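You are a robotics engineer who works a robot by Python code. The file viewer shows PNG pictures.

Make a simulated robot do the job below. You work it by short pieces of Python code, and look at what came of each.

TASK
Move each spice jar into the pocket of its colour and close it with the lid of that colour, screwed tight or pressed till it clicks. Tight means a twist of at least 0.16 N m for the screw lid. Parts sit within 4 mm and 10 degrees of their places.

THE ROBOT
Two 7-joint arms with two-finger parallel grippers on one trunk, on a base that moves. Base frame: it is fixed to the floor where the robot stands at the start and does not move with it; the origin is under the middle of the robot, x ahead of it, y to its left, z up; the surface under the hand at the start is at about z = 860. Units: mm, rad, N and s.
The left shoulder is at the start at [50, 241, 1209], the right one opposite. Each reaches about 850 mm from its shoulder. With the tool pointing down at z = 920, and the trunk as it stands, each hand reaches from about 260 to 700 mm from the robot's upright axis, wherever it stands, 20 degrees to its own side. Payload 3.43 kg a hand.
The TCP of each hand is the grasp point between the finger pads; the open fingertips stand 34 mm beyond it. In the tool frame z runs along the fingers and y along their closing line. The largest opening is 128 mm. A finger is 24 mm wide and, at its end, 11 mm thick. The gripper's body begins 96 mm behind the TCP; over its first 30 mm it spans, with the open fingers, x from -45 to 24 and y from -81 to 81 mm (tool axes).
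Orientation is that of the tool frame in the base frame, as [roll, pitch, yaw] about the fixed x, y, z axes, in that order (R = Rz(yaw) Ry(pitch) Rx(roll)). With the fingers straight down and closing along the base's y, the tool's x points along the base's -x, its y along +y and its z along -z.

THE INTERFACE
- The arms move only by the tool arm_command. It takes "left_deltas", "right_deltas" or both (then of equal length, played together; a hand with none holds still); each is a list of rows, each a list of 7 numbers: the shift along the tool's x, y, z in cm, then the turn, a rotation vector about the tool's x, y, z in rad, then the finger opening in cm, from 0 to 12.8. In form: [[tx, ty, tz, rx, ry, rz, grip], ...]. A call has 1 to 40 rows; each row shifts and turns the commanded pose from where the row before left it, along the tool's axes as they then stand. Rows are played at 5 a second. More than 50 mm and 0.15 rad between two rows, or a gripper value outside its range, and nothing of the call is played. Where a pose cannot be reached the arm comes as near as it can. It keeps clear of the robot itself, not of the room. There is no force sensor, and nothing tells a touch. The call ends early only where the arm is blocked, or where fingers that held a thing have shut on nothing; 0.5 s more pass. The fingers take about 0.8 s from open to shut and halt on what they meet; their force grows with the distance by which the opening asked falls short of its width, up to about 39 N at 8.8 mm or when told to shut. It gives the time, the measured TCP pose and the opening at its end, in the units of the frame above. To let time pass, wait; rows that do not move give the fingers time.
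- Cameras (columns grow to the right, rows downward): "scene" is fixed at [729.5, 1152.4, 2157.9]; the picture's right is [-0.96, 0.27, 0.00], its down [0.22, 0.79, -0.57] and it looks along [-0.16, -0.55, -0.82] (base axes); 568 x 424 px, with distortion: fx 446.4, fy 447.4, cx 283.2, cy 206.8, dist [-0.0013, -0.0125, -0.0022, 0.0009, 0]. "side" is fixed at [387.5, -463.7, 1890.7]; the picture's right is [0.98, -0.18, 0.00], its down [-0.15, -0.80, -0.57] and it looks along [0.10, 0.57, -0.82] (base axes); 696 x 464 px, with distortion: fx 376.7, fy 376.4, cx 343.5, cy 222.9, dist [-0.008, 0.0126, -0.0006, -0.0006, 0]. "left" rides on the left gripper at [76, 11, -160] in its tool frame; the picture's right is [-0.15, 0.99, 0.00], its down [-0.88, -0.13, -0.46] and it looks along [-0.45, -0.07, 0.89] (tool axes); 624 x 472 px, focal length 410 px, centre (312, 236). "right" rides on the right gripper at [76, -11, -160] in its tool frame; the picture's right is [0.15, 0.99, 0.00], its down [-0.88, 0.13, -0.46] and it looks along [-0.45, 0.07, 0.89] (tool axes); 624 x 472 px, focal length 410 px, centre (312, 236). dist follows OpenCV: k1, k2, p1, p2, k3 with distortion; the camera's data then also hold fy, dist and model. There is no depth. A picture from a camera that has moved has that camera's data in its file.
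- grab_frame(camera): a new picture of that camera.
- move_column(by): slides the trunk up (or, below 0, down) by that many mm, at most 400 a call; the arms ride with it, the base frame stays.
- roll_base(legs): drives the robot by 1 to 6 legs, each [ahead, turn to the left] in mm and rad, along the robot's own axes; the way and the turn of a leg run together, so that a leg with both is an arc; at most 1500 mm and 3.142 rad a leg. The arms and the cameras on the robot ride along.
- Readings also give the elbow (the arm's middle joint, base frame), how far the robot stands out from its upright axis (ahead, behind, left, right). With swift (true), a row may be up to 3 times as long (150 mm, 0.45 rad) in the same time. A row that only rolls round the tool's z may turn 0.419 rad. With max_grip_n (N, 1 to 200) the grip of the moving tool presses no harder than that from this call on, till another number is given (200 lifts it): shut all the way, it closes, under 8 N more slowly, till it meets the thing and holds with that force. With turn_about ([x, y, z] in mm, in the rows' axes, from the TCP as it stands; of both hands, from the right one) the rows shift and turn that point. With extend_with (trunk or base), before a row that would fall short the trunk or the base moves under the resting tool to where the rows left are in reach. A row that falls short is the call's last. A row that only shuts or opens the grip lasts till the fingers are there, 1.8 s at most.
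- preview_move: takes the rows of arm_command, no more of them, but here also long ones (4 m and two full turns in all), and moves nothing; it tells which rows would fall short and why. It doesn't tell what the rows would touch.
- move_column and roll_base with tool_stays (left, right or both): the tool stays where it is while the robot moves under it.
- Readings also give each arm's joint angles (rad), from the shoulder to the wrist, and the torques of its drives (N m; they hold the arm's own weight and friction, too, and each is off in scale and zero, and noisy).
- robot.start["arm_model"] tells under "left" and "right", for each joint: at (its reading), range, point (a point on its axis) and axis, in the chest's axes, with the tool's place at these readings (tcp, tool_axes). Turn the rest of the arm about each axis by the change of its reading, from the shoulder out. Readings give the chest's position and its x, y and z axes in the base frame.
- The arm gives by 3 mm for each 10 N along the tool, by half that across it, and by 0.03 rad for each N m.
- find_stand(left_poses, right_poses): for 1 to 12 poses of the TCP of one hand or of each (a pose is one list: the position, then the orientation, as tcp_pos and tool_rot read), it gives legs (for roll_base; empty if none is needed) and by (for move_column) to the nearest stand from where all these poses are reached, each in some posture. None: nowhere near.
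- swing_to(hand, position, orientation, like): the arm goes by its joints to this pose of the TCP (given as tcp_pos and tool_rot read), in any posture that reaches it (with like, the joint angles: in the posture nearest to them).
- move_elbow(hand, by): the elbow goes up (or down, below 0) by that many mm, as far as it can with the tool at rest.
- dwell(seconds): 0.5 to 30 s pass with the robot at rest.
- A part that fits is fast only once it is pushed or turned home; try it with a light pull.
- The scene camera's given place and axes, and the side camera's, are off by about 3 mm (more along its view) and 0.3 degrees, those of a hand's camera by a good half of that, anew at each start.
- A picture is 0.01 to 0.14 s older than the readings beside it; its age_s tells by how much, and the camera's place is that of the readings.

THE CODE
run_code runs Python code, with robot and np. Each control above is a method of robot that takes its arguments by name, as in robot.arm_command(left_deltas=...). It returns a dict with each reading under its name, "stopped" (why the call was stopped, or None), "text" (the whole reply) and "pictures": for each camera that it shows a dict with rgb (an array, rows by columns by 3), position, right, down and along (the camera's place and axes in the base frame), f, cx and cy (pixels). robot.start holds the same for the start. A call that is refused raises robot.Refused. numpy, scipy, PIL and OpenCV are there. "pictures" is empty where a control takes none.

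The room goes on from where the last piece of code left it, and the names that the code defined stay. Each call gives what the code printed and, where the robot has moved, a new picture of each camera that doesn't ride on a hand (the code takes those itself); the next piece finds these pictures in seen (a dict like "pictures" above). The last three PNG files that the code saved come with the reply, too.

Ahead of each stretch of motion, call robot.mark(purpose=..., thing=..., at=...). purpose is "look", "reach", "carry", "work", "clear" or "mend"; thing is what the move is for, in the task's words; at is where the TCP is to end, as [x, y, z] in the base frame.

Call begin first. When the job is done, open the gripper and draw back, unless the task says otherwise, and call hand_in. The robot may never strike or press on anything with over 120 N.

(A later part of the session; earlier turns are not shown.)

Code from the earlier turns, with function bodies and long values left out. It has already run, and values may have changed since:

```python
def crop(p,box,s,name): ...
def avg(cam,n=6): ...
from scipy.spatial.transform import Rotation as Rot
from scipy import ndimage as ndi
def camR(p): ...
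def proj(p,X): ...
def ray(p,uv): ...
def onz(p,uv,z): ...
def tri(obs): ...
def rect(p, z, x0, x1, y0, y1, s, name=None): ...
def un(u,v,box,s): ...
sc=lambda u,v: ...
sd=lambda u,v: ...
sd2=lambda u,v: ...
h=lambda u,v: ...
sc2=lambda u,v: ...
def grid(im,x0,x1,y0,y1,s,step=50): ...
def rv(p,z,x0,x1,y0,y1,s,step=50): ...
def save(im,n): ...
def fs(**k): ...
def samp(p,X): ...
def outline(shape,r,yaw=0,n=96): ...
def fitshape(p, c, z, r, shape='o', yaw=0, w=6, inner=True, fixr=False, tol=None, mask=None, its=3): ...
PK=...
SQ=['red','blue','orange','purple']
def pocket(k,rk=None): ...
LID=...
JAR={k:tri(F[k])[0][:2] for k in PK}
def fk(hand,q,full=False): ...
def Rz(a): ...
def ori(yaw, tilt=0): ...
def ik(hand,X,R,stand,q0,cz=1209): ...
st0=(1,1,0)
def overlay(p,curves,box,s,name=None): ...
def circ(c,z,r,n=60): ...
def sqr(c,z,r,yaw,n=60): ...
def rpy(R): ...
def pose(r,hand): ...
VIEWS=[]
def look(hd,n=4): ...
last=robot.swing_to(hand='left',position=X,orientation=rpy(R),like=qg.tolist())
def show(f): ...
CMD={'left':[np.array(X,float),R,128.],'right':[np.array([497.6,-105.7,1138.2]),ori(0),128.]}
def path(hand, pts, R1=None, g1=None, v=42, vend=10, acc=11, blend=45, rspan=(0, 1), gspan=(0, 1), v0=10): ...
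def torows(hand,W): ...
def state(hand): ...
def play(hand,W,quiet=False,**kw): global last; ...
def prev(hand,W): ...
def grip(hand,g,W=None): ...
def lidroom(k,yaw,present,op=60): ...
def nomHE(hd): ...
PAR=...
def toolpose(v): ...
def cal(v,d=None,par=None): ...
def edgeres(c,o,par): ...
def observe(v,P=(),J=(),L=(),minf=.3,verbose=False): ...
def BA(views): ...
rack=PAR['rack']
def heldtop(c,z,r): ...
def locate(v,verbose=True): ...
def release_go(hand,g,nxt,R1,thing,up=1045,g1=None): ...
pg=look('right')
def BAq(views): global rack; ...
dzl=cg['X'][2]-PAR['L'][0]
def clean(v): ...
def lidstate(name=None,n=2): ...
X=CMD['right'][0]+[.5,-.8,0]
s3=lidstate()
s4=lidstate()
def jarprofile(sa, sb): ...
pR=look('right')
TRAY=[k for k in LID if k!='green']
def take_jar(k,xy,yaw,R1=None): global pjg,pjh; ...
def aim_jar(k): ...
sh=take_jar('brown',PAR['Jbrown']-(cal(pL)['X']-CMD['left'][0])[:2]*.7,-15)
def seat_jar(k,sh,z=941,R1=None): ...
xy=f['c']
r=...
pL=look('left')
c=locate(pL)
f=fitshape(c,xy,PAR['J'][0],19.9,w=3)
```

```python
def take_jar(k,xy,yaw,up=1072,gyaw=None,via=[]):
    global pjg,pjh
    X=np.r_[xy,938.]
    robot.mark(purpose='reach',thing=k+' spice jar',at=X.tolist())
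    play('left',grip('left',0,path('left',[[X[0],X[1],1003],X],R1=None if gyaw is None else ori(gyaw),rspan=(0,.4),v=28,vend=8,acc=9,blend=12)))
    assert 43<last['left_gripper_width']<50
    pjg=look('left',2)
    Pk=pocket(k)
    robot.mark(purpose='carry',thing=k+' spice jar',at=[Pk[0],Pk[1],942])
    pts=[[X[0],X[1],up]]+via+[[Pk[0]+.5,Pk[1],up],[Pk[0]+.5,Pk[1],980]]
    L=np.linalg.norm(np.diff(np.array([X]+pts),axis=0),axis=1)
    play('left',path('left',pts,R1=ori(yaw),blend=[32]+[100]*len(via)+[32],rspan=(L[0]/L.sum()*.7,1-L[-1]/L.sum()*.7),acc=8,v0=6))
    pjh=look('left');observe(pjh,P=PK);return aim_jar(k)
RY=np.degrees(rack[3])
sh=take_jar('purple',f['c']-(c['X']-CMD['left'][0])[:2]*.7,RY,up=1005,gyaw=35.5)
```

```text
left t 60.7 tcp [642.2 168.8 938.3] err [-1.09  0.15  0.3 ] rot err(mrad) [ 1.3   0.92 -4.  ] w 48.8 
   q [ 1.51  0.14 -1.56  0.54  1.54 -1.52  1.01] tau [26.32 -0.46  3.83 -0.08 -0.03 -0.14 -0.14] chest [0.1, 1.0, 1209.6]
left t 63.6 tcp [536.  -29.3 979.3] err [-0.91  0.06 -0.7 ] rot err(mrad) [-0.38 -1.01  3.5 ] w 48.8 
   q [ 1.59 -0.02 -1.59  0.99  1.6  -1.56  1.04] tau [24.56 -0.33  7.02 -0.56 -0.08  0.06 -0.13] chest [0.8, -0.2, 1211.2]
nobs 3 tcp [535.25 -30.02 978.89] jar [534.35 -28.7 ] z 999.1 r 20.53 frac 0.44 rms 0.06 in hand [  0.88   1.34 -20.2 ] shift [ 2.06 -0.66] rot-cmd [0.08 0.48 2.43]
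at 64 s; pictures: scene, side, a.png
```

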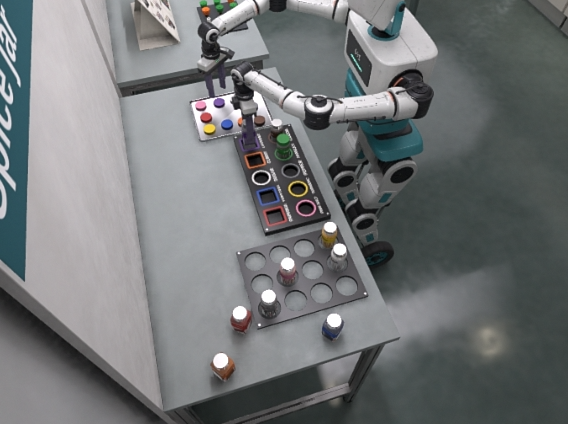

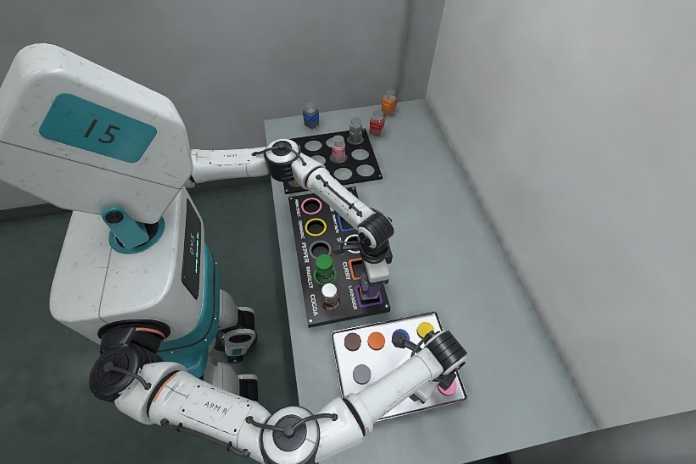

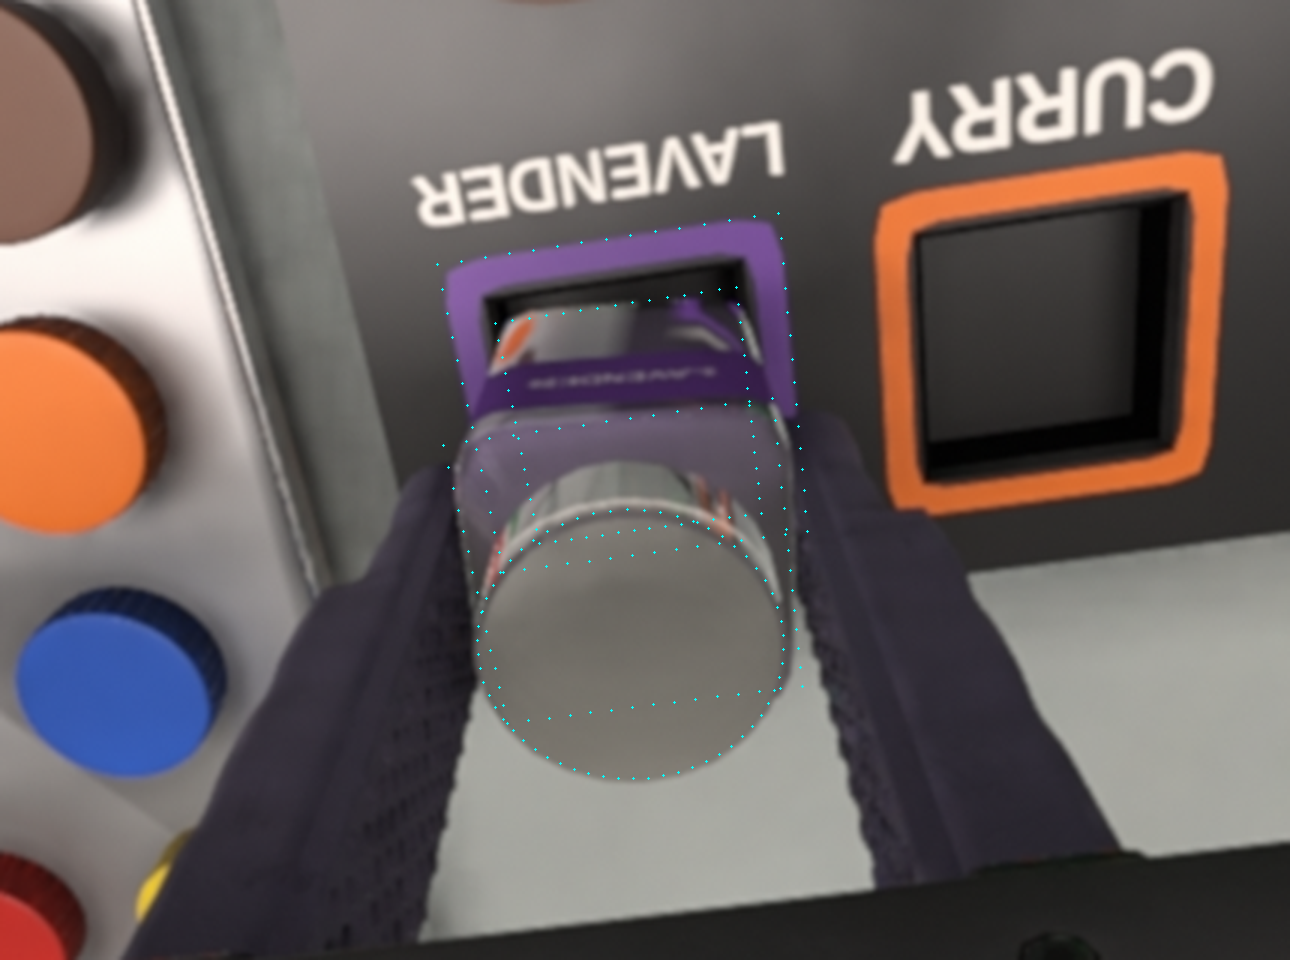

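```python
def sqyaw(c,xy,zt,y0,name=None,span=10):
    # heading of the face towards the camera, from its level edges
    z=zt-40;out=[]
    angs=y0+np.arange(-span,span+.01,.25)
    for a in np.radians(angs):
        n=-np.array([np.cos(a),np.sin(a)]);t=np.array([-n[1],n[0]])
        s=np.arange(17,31,.1);w=np.linspace(-15,15,41)
        XY=np.array(xy)+s[None,:,None]*n+w[:,None,None]*t
        v,_=samp(c,np.concatenate([XY,np.full(XY.shape[:2]+(1,),z)],-1))
        g=ndi.gaussian_filter1d(v.mean(0),2,axis=0,order=1);out.append((g**2).sum())
    out=np.array(out);b=angs[out.argmax()]
    if name:
        a=np.radians(b);n=np.array([np.cos(a),np.sin(a)]);t=np.array([-n[1],n[0]]);s=np.arange(-50,50,.125)
        XY=np.array(xy)+s[:,None,None]*n+s[None,:,None]*t
        im=samp(c,np.concatenate([XY,np.full(XY.shape[:2]+(1,),z)],-1))[0].astype(np.uint8)
        im[::40,::6]=(0,255,255);im[::6,::40]=(0,255,255);save(im,name)
    return b
c=cal(pjh);f=heldtop(c,c['X'][2]+20.2,20.3)
ya=sqyaw(c,f['c'],f['z'],RY,'a.png');print(ya,RY)
print(sqyaw(cal(pL),[642.46,168.27],957.8,34,'b.png'))
```

```text
-2.791698894685899 1.2083011053141008
31.0
at 64 s; pictures: a.png, b.png
```

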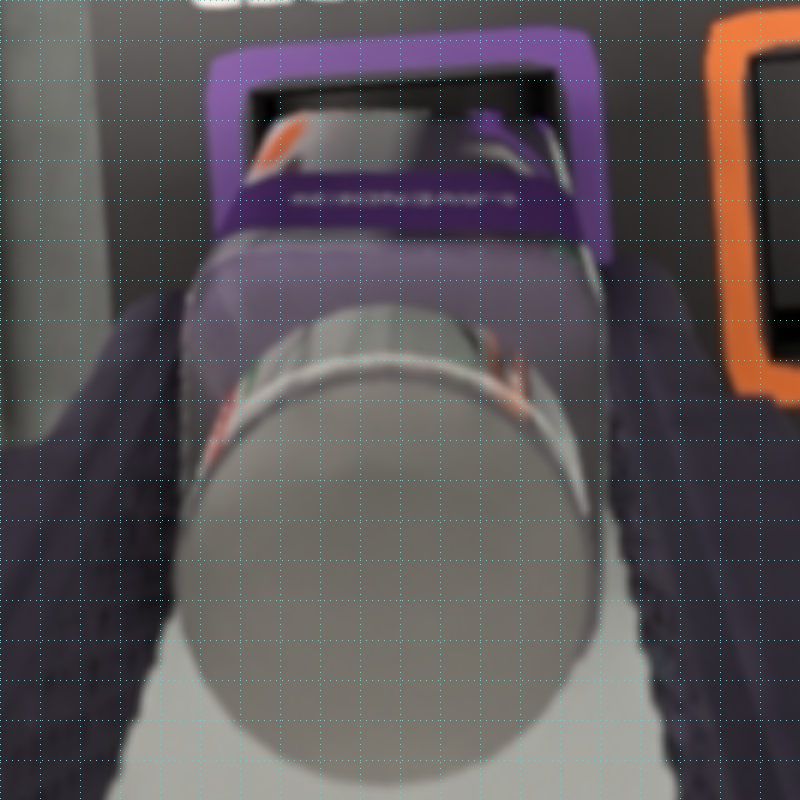

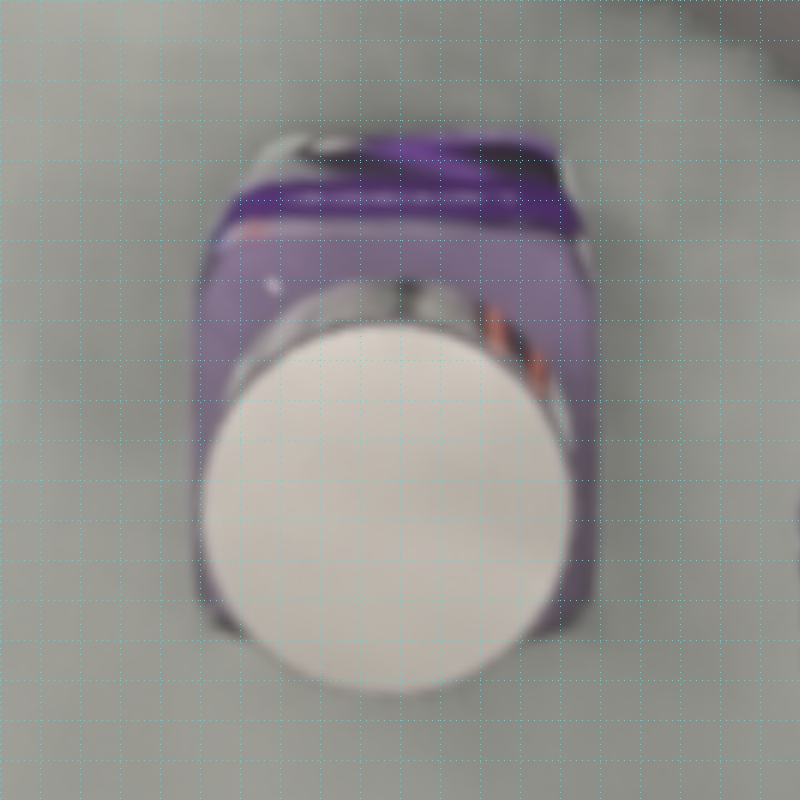

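```python
seat_jar('purple',sh,R1=ori(RY+4))
v=look('left');observe(v,P=PK);c=clean(v);f=heldtop(c,c['X'][2]+20.2,20.3);print(show(f),pocket('purple'));INP={'purple':f['c']}
release_go('left',68,[382,544,1035],ori(15),('purple spice jar','white spice jar'),up=1045)
pL=look('left');observe(pL,P=PK,J=['white','yellow','pink']);c=locate(pL);print(PAR['Jwhite'],show(fitshape(c,PAR['Jwhite'],PAR['J'][0],19.9,w=3)))
observe(pR,L=TRAY,verbose=True);c=locate(pR)
def fingers(xy,yaw,op,z):
    a=np.radians(yaw);u=np.array([-np.sin(a),np.cos(a)]);t=np.array([np.cos(a),np.sin(a)])
    P=[np.r_[np.array(xy)+sg*u*d+t*w,z] for sg in(-1,1) for d in (op/2,op/2+11) for w in np.linspace(-12,12,13)]
    P+=[np.r_[np.array(xy)+sg*u*d+t*w,z] for sg in(-1,1) for d in np.linspace(op/2,op/2+11,6) for w in (-12,12)]
    return np.array(P)
f=fitshape(c,[602,-299.5],PAR['L'][0],23.2,w=2.5,tol=.25);print(show(f))
overlay(c,[circ(f['c'],f['z'],23.2),circ(f['c'],f['z']-15.5,23.4),fingers(f['c'],-50,60,867)],(170,20,470,260),4,'a.png');
```

```text
left t 64.9 tcp [537.2 -30.3 941.8] err [-1.77 -0.29  0.8 ] rot err(mrad) [ 1.5   1.14 -4.31] w 48.8 
   q [ 1.52 -0.04 -1.61  0.96  1.56 -1.51  1.08] tau [21.76 -1.02  5.87  0.08 -0.04 -0.09 -0.13] chest [0.1, 0.1, 1212.0]
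[536.53 -29.62] z 962.4 r 20.76 frac 0.47 rms 0.08 [536.41 -29.36 885.24]
left t 70.0 tcp [ 380.9  544.7 1033.5] err [-1.1  0.7 -1.5] rot err(mrad) [-4.7  -0.21 -4.2 ] w 67.7 
   q [ 1.66  1.52 -1.48  1.6   1.58 -1.76  0.34] tau [ 9.86 -0.76  7.68  0.52 -0.06  0.08 -0.06] chest [1.0, 0.3, 1209.7]
loc [ 0.3   0.14 -0.19 -0.37  0.12  1.96] X [ 381.27  544.17 1034.21] X-cmd [-0.73  0.17 -0.79] rot-cmd [-4.93 -0.54 -2.12] [('Pred', 0.36), ('Ppink', 0.13), ('Jyellow', 0.22)]
[381.36 543.77] [380.68 543.61] z 957.8 r 20.50 frac 0.48 rms 0.14
L yellow [ 667.93 -158.73] z 880.4 r 23.18 frac 0.72 rms 0.07
L red [ 669.41 -228.39] z 880.4 r 23.12 frac 0.81 rms 0.10
L pink [ 678.15 -303.31] z 880.4 r 23.32 frac 0.51 rms 0.09
L blue [ 595.9  -166.52] z 880.4 r 22.81 frac 0.30 rms 0.11
L purple [ 600.94 -299.26] z 880.4 r 23.47 frac 0.67 rms 0.12
L orange None
L white [ 531.54 -300.86] z 880.4 r 23.45 frac 0.73 rms 0.09
L brown None
L grey None
loc [-0.07  0.49  0.03  1.87 -3.3   0.27] X [ 600.46 -299.42  963.65] X-cmd [-1.54  0.08 -1.35] rot-cmd [ 7.39 -3.66  3.28] [('Lyellow', 0.14), ('Lred', 0.26), ('Lpurple', 0.85), ('Lwhite', 0.36)]
[ 601.15 -298.57] z 880.4 r 23.51 frac 0.64 rms 0.11
at 70 s; pictures: scene, side, a.png
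```

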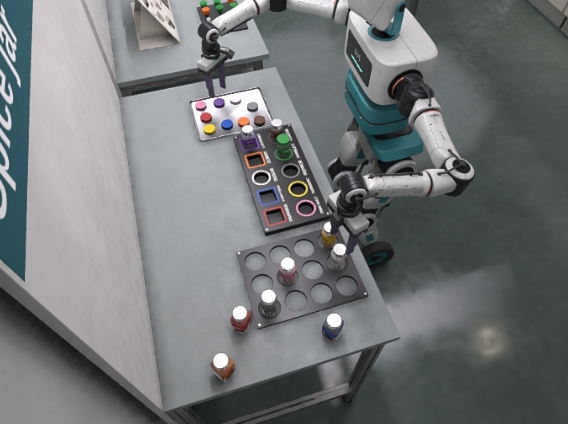

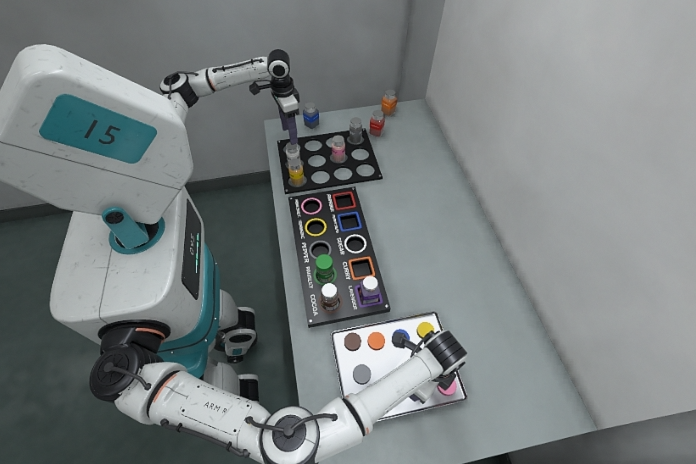

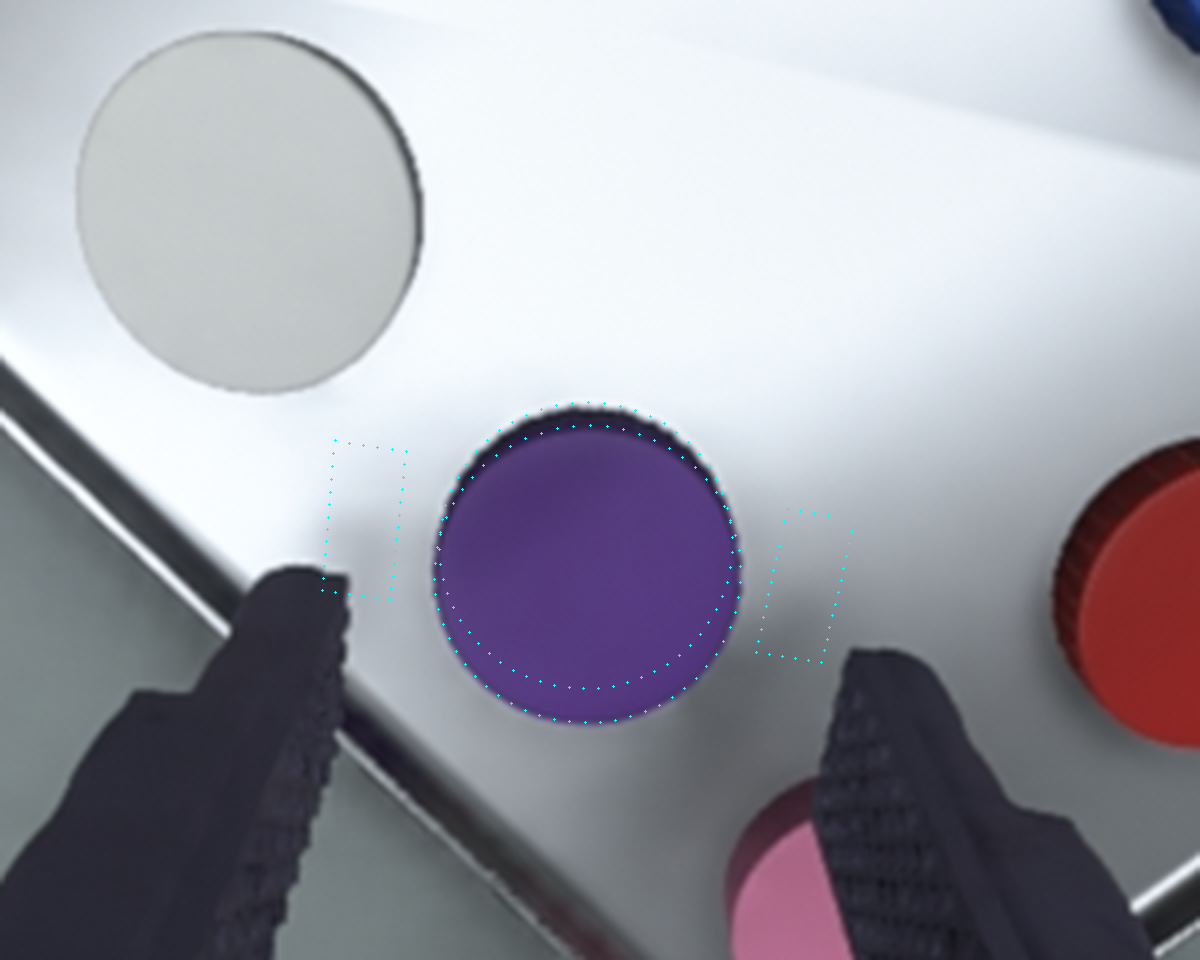

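```python
def take_lid(k,xy,zoff,yaw,gyaw=None,up=1050):
    global pg,ph,dzl
    X=np.r_[xy,901.3-zoff]
    Pk=pocket(k)
    pts=[[X[0],X[1],up],[Pk[0]+.7,Pk[1],up],[Pk[0]+.7,Pk[1],1020]]
    robot.mark(purpose='reach',thing=k+' lid',at=X.tolist())
    play('right',grip('right',0,path('right',[[X[0],X[1],935],X],R1=None if gyaw is None else ori(gyaw),rspan=(0,.5),v=20,vend=6,acc=8,blend=10)))
    assert 43<last['right_gripper_width']<49
    TRAY.remove(k)
    pg=look('right');observe(pg,L=[o for o in TRAY if 'L'+o in PAR]);cg=locate(pg);dzl=cg['X'][2]-PAR['L'][0]
    robot.mark(purpose='carry',thing=k+' lid',at=[Pk[0],Pk[1],1000])
    play('right',path('right',pts,R1=ori(yaw),blend=[70,30],rspan=(.1,.95),acc=8,v0=6))
    ph=lidstate(n=4);c,f=ph[1:]
    zj=PAR['J'][0]+5;J=INP.get(k,Pk[:2])
    cv=[sqr(J,zj-25,23.4,rack[3]),sqr(Pk,Pk[2],34.8,rack[3])] if k in SQ else [circ(J,zj-25,23.4),circ(Pk,Pk[2],34.8)]
    overlay(c,[circ(f['c'],f['z'],23.3),circ(f['c'],f['z']-15.5,23.3),circ(J,zj,20)]+cv,(235,75,405,260),6,'a.png')
    print('dzl',dzl,'shift',J-f['c'],'rot-cmd',1000*Rot.from_matrix(c['R']@CMD['right'][1].T).as_rotvec())
    return J-f['c']
q,e=ik('right',np.r_[pocket('purple')[:2],1000],ori(35),st0,np.array(last['right_joint angles']));print(q,e)
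assert q[6]>-2.93
sh=take_lid('purple',np.array([602.2,-298.9]),-.6,35)
```

```text
[ 1.72  0.16 -1.73  1.18 -1.38  1.5  -2.76] 0.006898370947237167
right t 72.7 tcp [ 602.1 -299.2  900.2] err [-0.1 -0.3 -1.7] rot err(mrad) [ 6.02 -0.94  3.06] w 45.8 
   q [ 1.57  0.56 -1.86  0.96 -1.4   1.33 -1.89] tau [15.91 -1.08  3.86 -0.8  -0.06 -0.02  0.25] chest [1.0, 0.2, 1209.7]
loc [-0.9   1.06  0.64  0.42 -0.95  0.85] X [ 601.13 -297.91  901.32] X-cmd [-1.07  0.99 -0.58] rot-cmd [ 5.74 -1.73  4.3 ] [('Lred', 0.16)]
right t 76.7 tcp [ 535.6  -28.9 1019.6] err [-1.51  0.46 -0.4 ] rot err(mrad) [ 5.57 -3.41  4.74] w 45.8 
   q [ 1.75  0.16 -1.72  1.17 -1.36  1.53 -2.77] tau [15.17 -0.33  4.88 -0.87 -0.11 -0.04  0.19] chest [1.0, 0.2, 1210.2]
   cmd z 1020.0 tcp [ 535.75  -29.27 1019.13] nobs 7 lid [536.65 -28.35] z 998.2 r 23.28 frac 0.73 rms 0.09 in hand [-1.14  0.13 20.9 ]
dzl 20.890501261692975 shift [-0.12 -1.26] rot-cmd [ 7.09 -2.04  3.9 ]
at 77 s; pictures: scene, side, a.png
```

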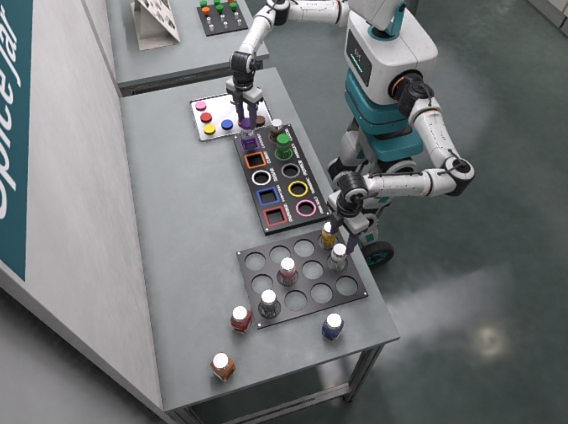

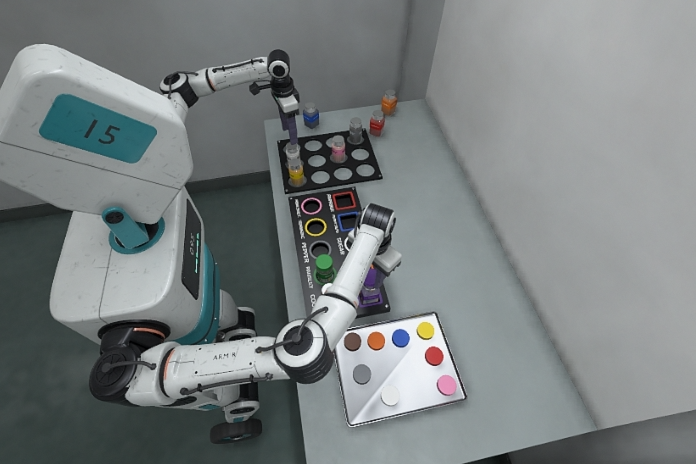

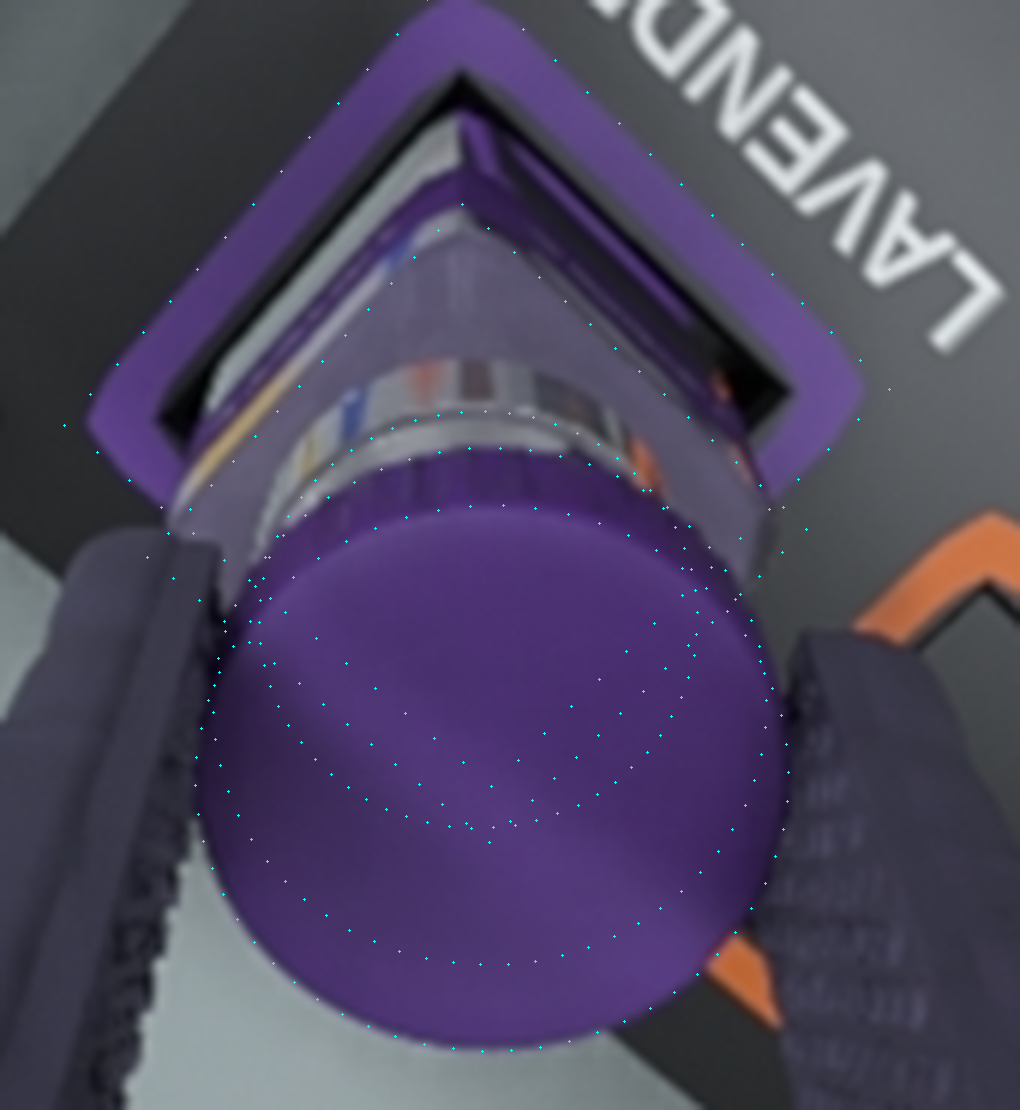

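```python
CMD['right'][1]=Rot.from_rotvec([.005,-.002,0]).as_matrix()@CMD['right'][1]
X=CMD['right'][0]+np.r_[sh,0]
robot.mark(purpose='work',thing='purple lid',at=[X[0],X[1],987])
play('right',path('right',[[X[0],X[1],1008],[X[0],X[1],988]],R1=ori(35),rspan=(0,.4),v=9,vend=4,acc=4,blend=5,v0=6))
s1=lidstate()
ecc=np.array([-1.1,.1,0])
def turn(deg,dz=0,g=None,step=.3):
    X0,R0,g0=CMD['right'];g=g0 if g is None else g
    C=X0+R0@ecc;n=int(np.ceil(np.radians(abs(deg))/step));W=[]
    for i in range(1,n+1):
        R=R0@Rz(np.radians(deg)*i/n);W.append([C-R@ecc+[0,0,dz*i/n],R,g])
    return W
prev('right',turn(325,-3))
overlay(s1[1],[],(235,75,405,260),5,'a.png');
```

```text
right t 77.9 tcp [535.3 -30.1 988.6] err [-1.69  0.52  0.6 ] rot err(mrad) [0.48 0.34 4.73] w 45.8 
   q [ 1.7   0.16 -1.74  1.18 -1.4   1.49 -2.76] tau [12.73 -0.35  4.12 -0.58 -0.07 -0.16  0.19] chest [-1.1, -0.8, 1211.8]
   cmd z 988.0 tcp [535.77 -30.54 989.17] nobs 4 lid [536.64 -29.83] z 968.3 r 23.22 frac 0.75 rms 0.10 in hand [-1.14  0.08 20.89]
every row is in reach
at 78 s; pictures: scene, side, a.png
```

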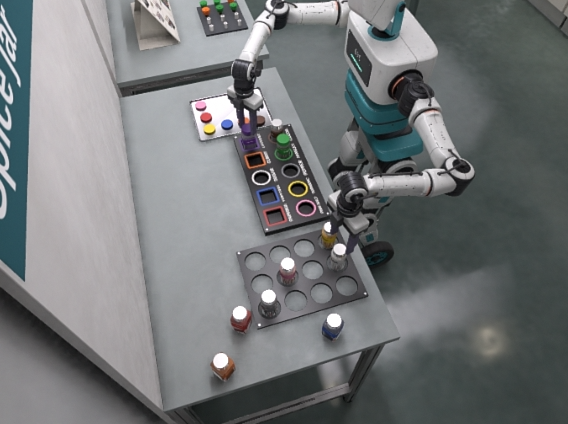

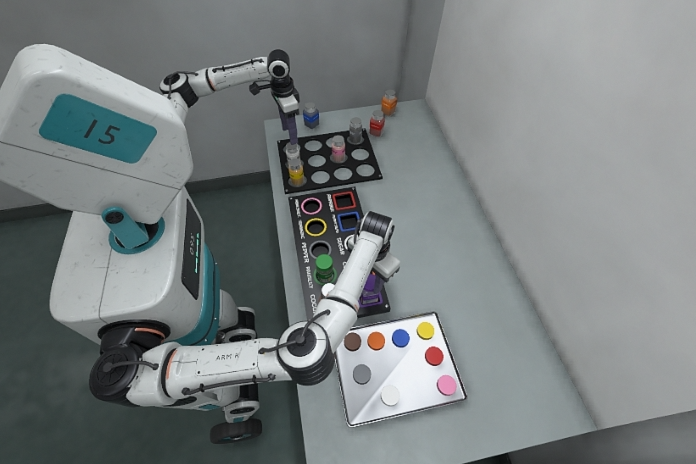

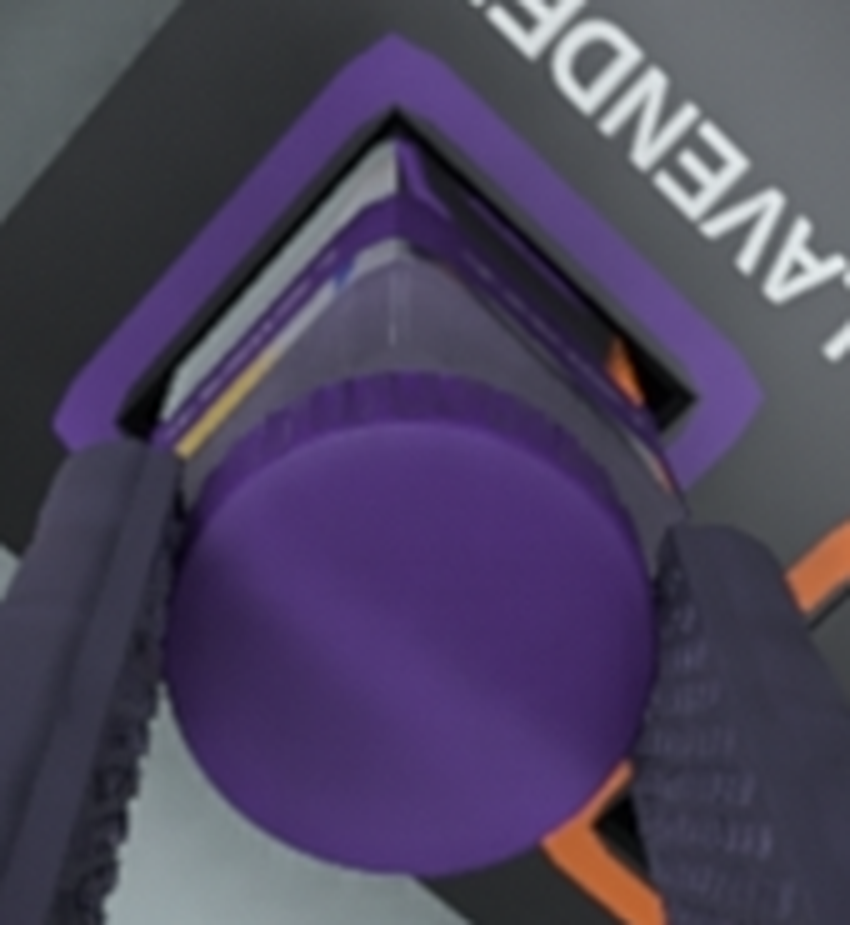

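```python
def tw(tag=''):
    print('  ',tag,'q7 %.2f tau7 %.2f w %.1f z %.1f'%(last['right_joint angles'][6],last['right_joint torques'][6],last['right_gripper_width'],last['right_tcp_pos'][2]),np.array(last['right_joint torques']))
    return last['right_joint torques'][6]-.22
W=turn(180,-1,g=42.5)
for w in W: w[0]=w[0]-[0,0,1]
play('right',W);tot=180;t7=tw(tot);SS=[lidstate()]
while t7<.3 and tot<320:
    d=45 if tot<225 else 20
    play('right',turn(d,-d/200,step=.2),quiet=True);tot+=d;t7=tw(tot);SS.append(lidstate())
save(np.hstack([overlay(s[1],[],(235,75,405,260),3.2) for s in SS[-3:]]),'a.png')
```

```text
right t 80.5 tcp [537.1 -28.2 986.2] err [-1.58  1.    0.2 ] rot err(mrad) [ 0.91 -0.58  7.13] w 46.3 
   q [ 1.8   0.12 -1.93  1.16 -1.23  1.37  0.35] tau [13.81 -0.14  3.49 -1.07 -0.15 -0.35  0.28] chest [-1.3, -0.7, 1211.5]
   180 q7 0.35 tau7 0.28 w 46.3 z 986.2 [13.81 -0.14  3.49 -1.07 -0.15 -0.35  0.28]
   cmd z 986.0 tcp [537.31 -28.58 987.8 ] nobs 5 lid [536.28 -29.23] z 966.9 r 22.98 frac 0.59 rms 0.11 in hand [-1.26 -0.12 20.89]
   225 q7 1.12 tau7 0.21 w 46.3 z 988.4 [13.59 -0.34  3.71 -1.54  0.   -0.47  0.21]
   cmd z 985.8 tcp [537.42 -29.26 987.66] nobs 6 lid [536.65 -29.27] z 966.8 r 23.58 frac 0.60 rms 0.09 in hand [-0.86  0.06 20.89]
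   245 q7 1.45 tau7 0.19 w 46.3 z 988.2 [13.63 -0.14  2.3  -1.56  0.04 -0.28  0.19]
   cmd z 985.7 tcp [537.24 -29.63 987.24] nobs 5 lid [536.01 -29.25] z 966.4 r 23.10 frac 0.69 rms 0.07 in hand [-1.34  0.24 20.89]
   265 q7 1.80 tau7 0.34 w 46.3 z 986.0 [13.65 -0.45  2.93 -1.77 -0.02 -0.17  0.34]
   cmd z 985.6 tcp [537.07 -30.06 987.06] nobs 4 lid [536.1  -29.33] z 966.2 r 23.15 frac 0.71 rms 0.10 in hand [-1.24  0.24 20.89]
   285 q7 2.13 tau7 0.29 w 46.3 z 985.9 [13.71 -0.96  3.35 -2.04  0.02 -0.25  0.29]
   cmd z 985.5 tcp [536.88 -30.28 986.96] nobs 3 lid [536.24 -29.5 ] z 966.1 r 22.98 frac 0.64 rms 0.12 in hand [-1.01  0.29 20.89]
   305 q7 2.47 tau7 0.27 w 46.3 z 987.9 [13.29 -0.16  2.53 -2.53 -0.13 -0.29  0.27]
   cmd z 985.4 tcp [536.6  -30.29 986.98] nobs 4 lid [536.4  -29.45] z 966.1 r 22.88 frac 0.61 rms 0.12 in hand [-0.9   0.16 20.89]
   325 q7 2.80 tau7 0.21 w 46.3 z 987.7 [13.39 -0.46  2.63 -2.48 -0.04 -0.16  0.21]
   cmd z 985.3 tcp [536.35 -30.54 986.94] nobs 3 lid [536.88 -29.5 ] z 966.1 r 23.08 frac 0.61 rms 0.12 in hand [-1.18 -0.21 20.89]
at 85 s; pictures: scene, side, a.png
```

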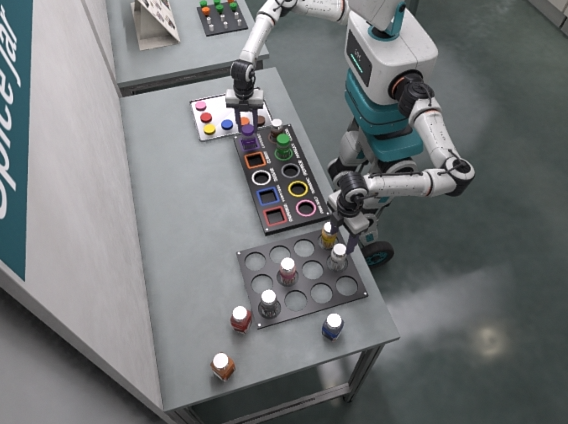

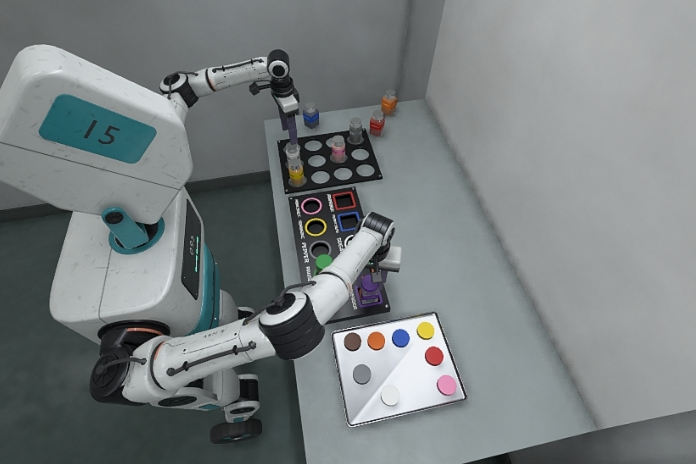

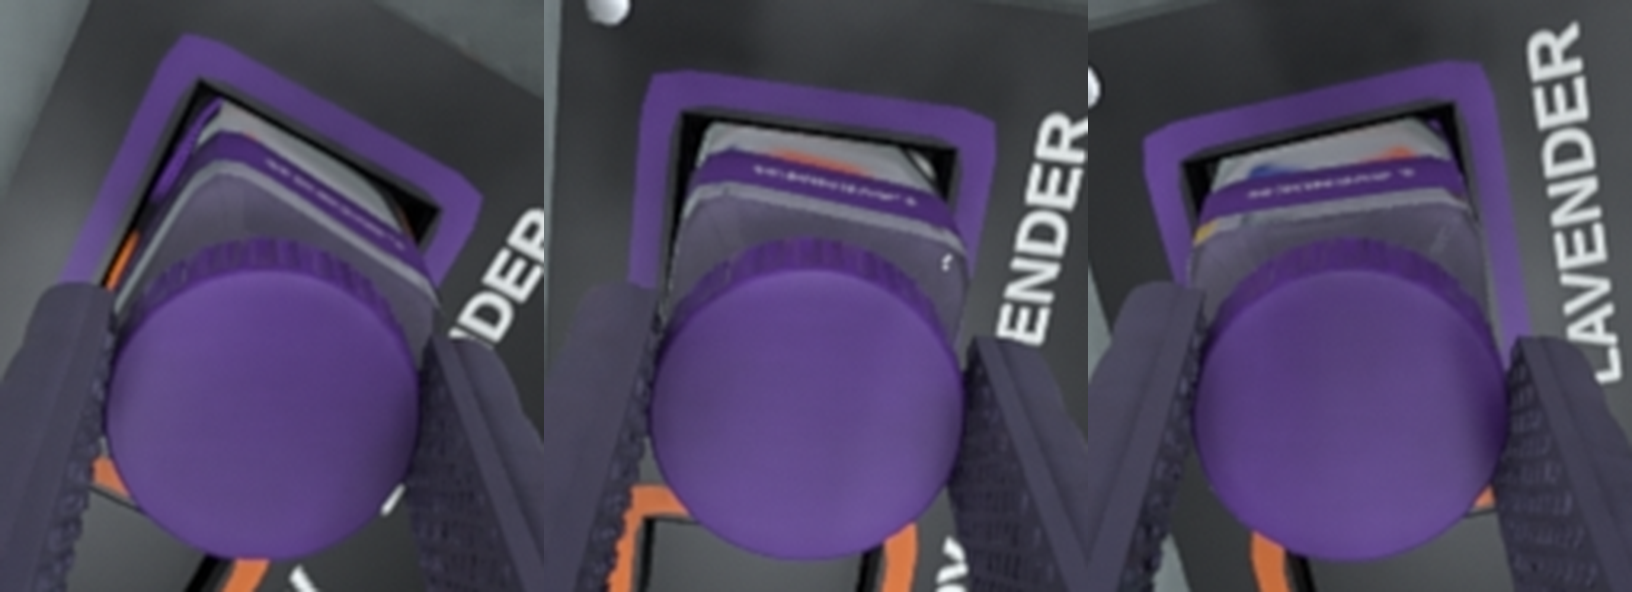

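```python
def knurl(s):
    c=s[1];an=np.radians(np.arange(-75,75,.1));zs=np.arange(-3,19,.2)
    Pt=np.stack(np.broadcast_arrays(ecc[0]+23.3*np.cos(an)[None],ecc[1]+23.3*np.sin(an)[None],dzl+zs[:,None]),-1)
    return samp(c,Pt@c['R'].T+c['X'])[0]
def knurls(L):
    ims=[]
    for s in L:
        k=knurl(s);g=k[35:80].mean((0,2));g=(g-ndi.gaussian_filter1d(g,40))[250:1250]*np.hanning(1000)
        Ns=np.arange(25,90);Fq=np.array([(g*np.exp(-1j*n*np.radians(np.arange(-50,50,.1)))).sum() for n in Ns]);i=np.abs(Fq).argmax()
        print('ribs',Ns[i],'amp %.0f phase %.0f'%(abs(Fq[i]),np.degrees(np.angle(Fq[i]))))
        ims.append(np.clip((k-k[35:80].mean((0,1)))*5+128,0,255).astype(np.uint8))
    save(np.vstack(ims),'b.png')
knurls([s1]+SS)
```

```text
ribs 36 amp 391 phase -110
ribs 50 amp 387 phase -165
ribs 50 amp 598 phase 180
ribs 33 amp 830 phase 76
ribs 34 amp 896 phase 49
ribs 35 amp 853 phase 40
ribs 35 amp 638 phase 32
ribs 58 amp 178 phase -7
at 85 s; pictures: b.png
```

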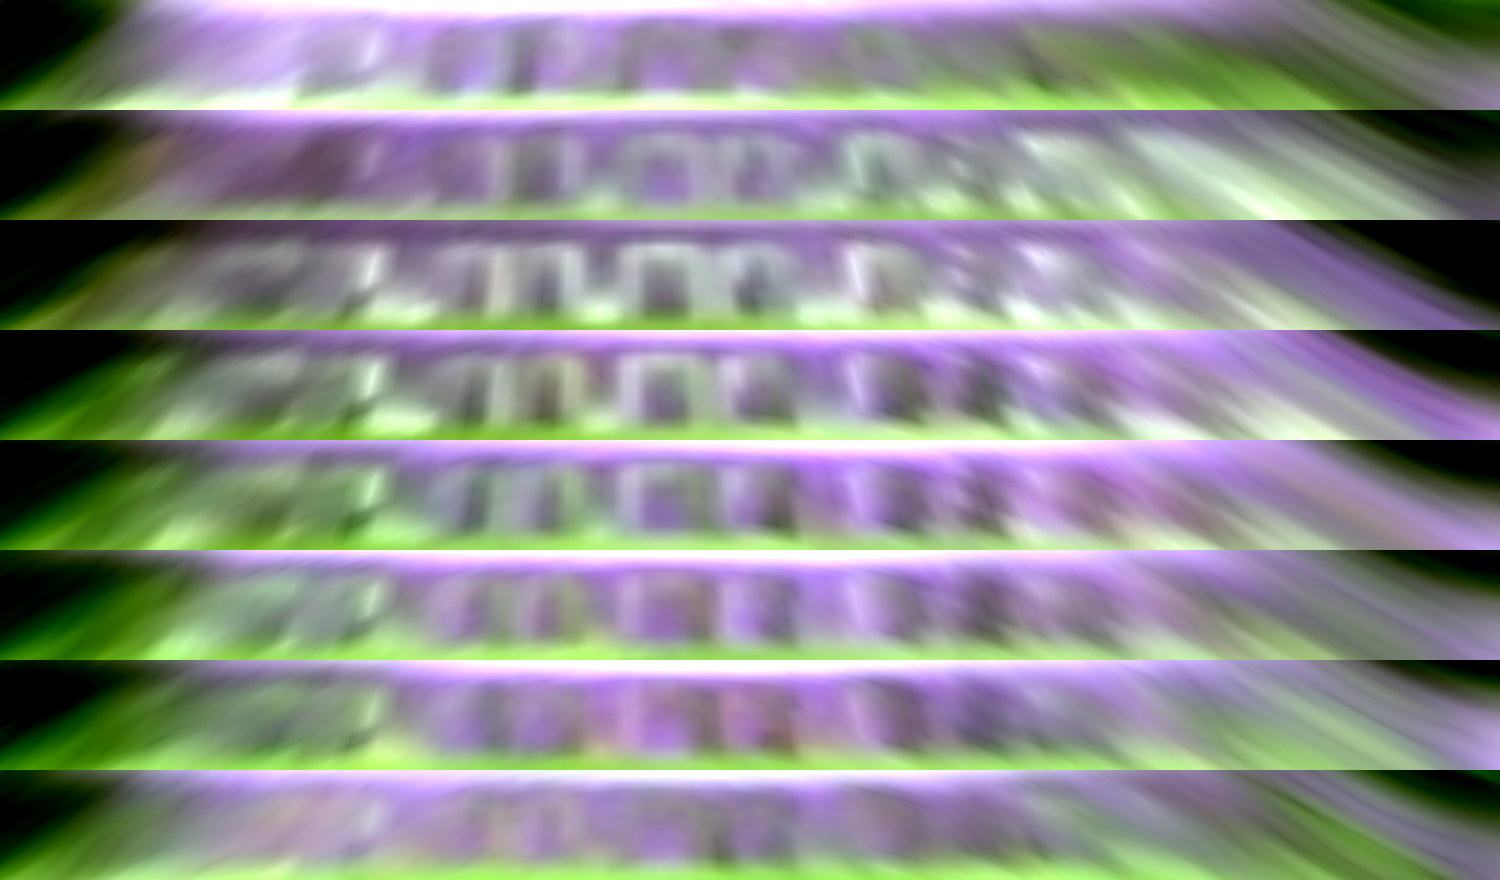

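```python
def regrip(back,g=42.5):
    play('right',grip('right',58),quiet=True);assert last['right_gripper_width']>54
    play('right',grip('right',g,turn(-back,1.5,step=.4)),quiet=True);tw('regrip')
W=turn(-180,1.5,step=.4);print(np.array(torows('right',W))[0])
regrip(180)
SS=[lidstate()];t7=0;t0=tot
while t7<.25 and tot-t0<170:
    d=25
    play('right',turn(d,-d/130-(2.5 if tot==t0 else 0),step=.15),quiet=True);tot+=d;t7=tw(tot);SS.append(lidstate())
knurls(SS)
save(np.hstack([overlay(s[1],[],(235,75,405,260),3.2) for s in SS[-3:]]),'a.png')
```

```text
[-0.01 -0.04 -0.02 -0.    0.   -0.39  4.25]
   regrip q7 -0.25 tau7 0.22 w 46.3 z 986.2 [15.61 -1.05  4.58 -1.72 -0.06 -0.03  0.22]
   cmd z 986.8 tcp [537.03 -28.17 986.14] nobs 4 lid [536.43 -29.6 ] z 965.3 r 23.14 frac 0.67 rms 0.11 in hand [-1.45 -0.08 20.9 ]
   350 q7 0.17 tau7 0.45 w 46.3 z 986.0 [13.79 -1.24  3.41 -1.22  0.11 -0.13  0.45]
   cmd z 984.1 tcp [536.97 -28.69 986.09] nobs 3 lid [535.86 -29.62] z 965.2 r 23.03 frac 0.66 rms 0.11 in hand [-1.39 -0.15 20.89]
   375 q7 0.60 tau7 0.54 w 45.9 z 985.3 [12.92 -0.78  3.41 -2.27 -0.11 -0.02  0.54]
   cmd z 983.9 tcp [537.52 -29.01 985.19] nobs 6 lid [535.56 -29.71] z 964.3 r 23.15 frac 0.61 rms 0.10 in hand [-2.15 -0.02 20.88]
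ribs 50 amp 279 phase 8
ribs 51 amp 393 phase 13
ribs 51 amp 610 phase -155
at 91 s; pictures: scene, side, b.png, a.png
```

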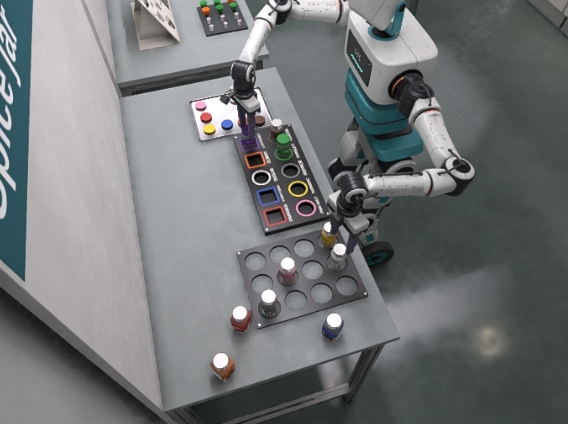

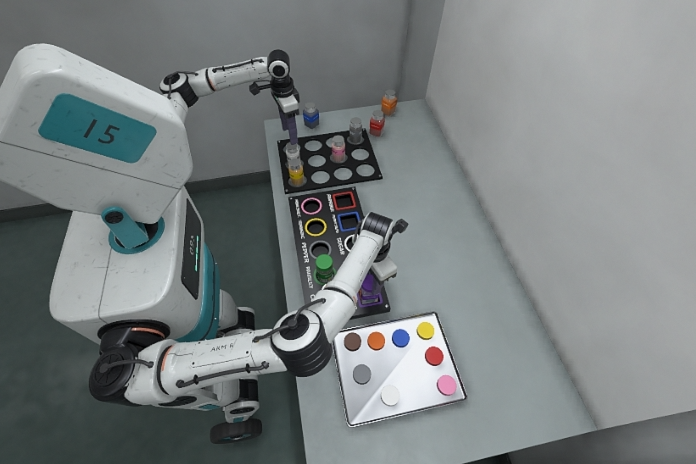

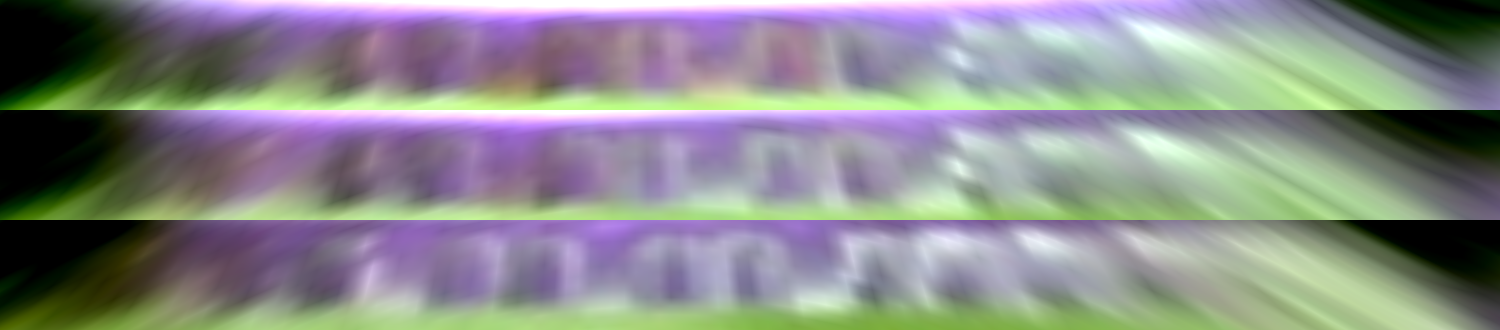

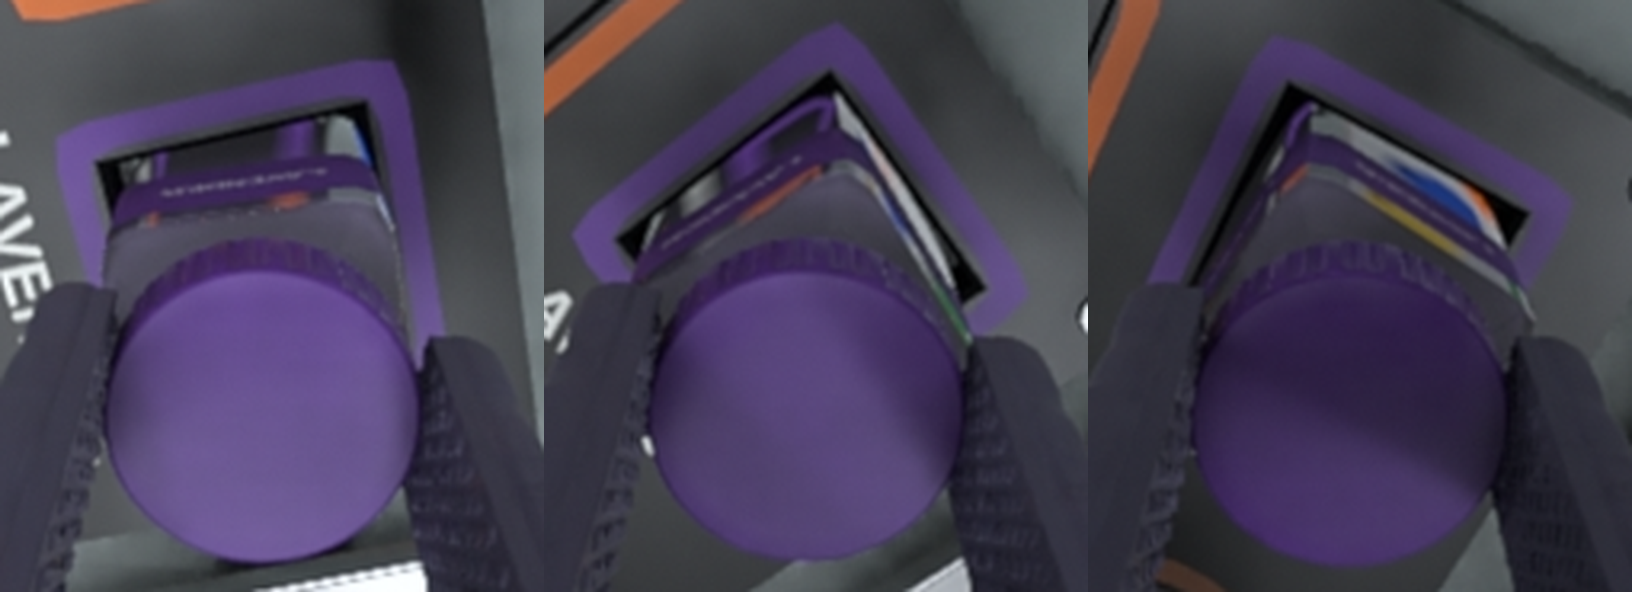

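```python
r=robot.grab_frame(camera='side');print(r.keys())
last=robot.dwell(seconds=.5);tw('hold');state('right')
print([v['read']['right_joint torques'][6] for v in VIEWS[2:]])
```

```text
dict_keys(['stopped', 'text', 'taken', 'pictures'])
   hold q7 0.60 tau7 0.49 w 45.8 z 985.3 [13.66 -0.09  3.96 -1.69 -0.08 -0.15  0.49]
right t 91.4 tcp [537.8 -30.7 985.3] err [-1.03 -1.26  1.41] rot err(mrad) [0.56 0.2  6.93] w 45.8 
   q [ 1.8   0.12 -1.93  1.16 -1.22  1.37  0.6 ] tau [13.66 -0.09  3.96 -1.69 -0.08 -0.15  0.49] chest [-1.0, 0.2, 1211.0]
[0.25, 0.23, 0.26, 0.26, 0.21, 0.21, 0.22, 0.22, 0.21, 0.2, 0.24, 0.21, 0.17, 0.23, 0.18, 0.25, 0.19, 0.19, 0.15, 0.24, 0.23, 0.24, 0.2, 0.25, 0.19, 0.19, 0.28, 0.21, 0.19, 0.34, 0.29, 0.27, 0.21, 0.22, 0.45, 0.54]
at 91 s; pictures: scene, side
```

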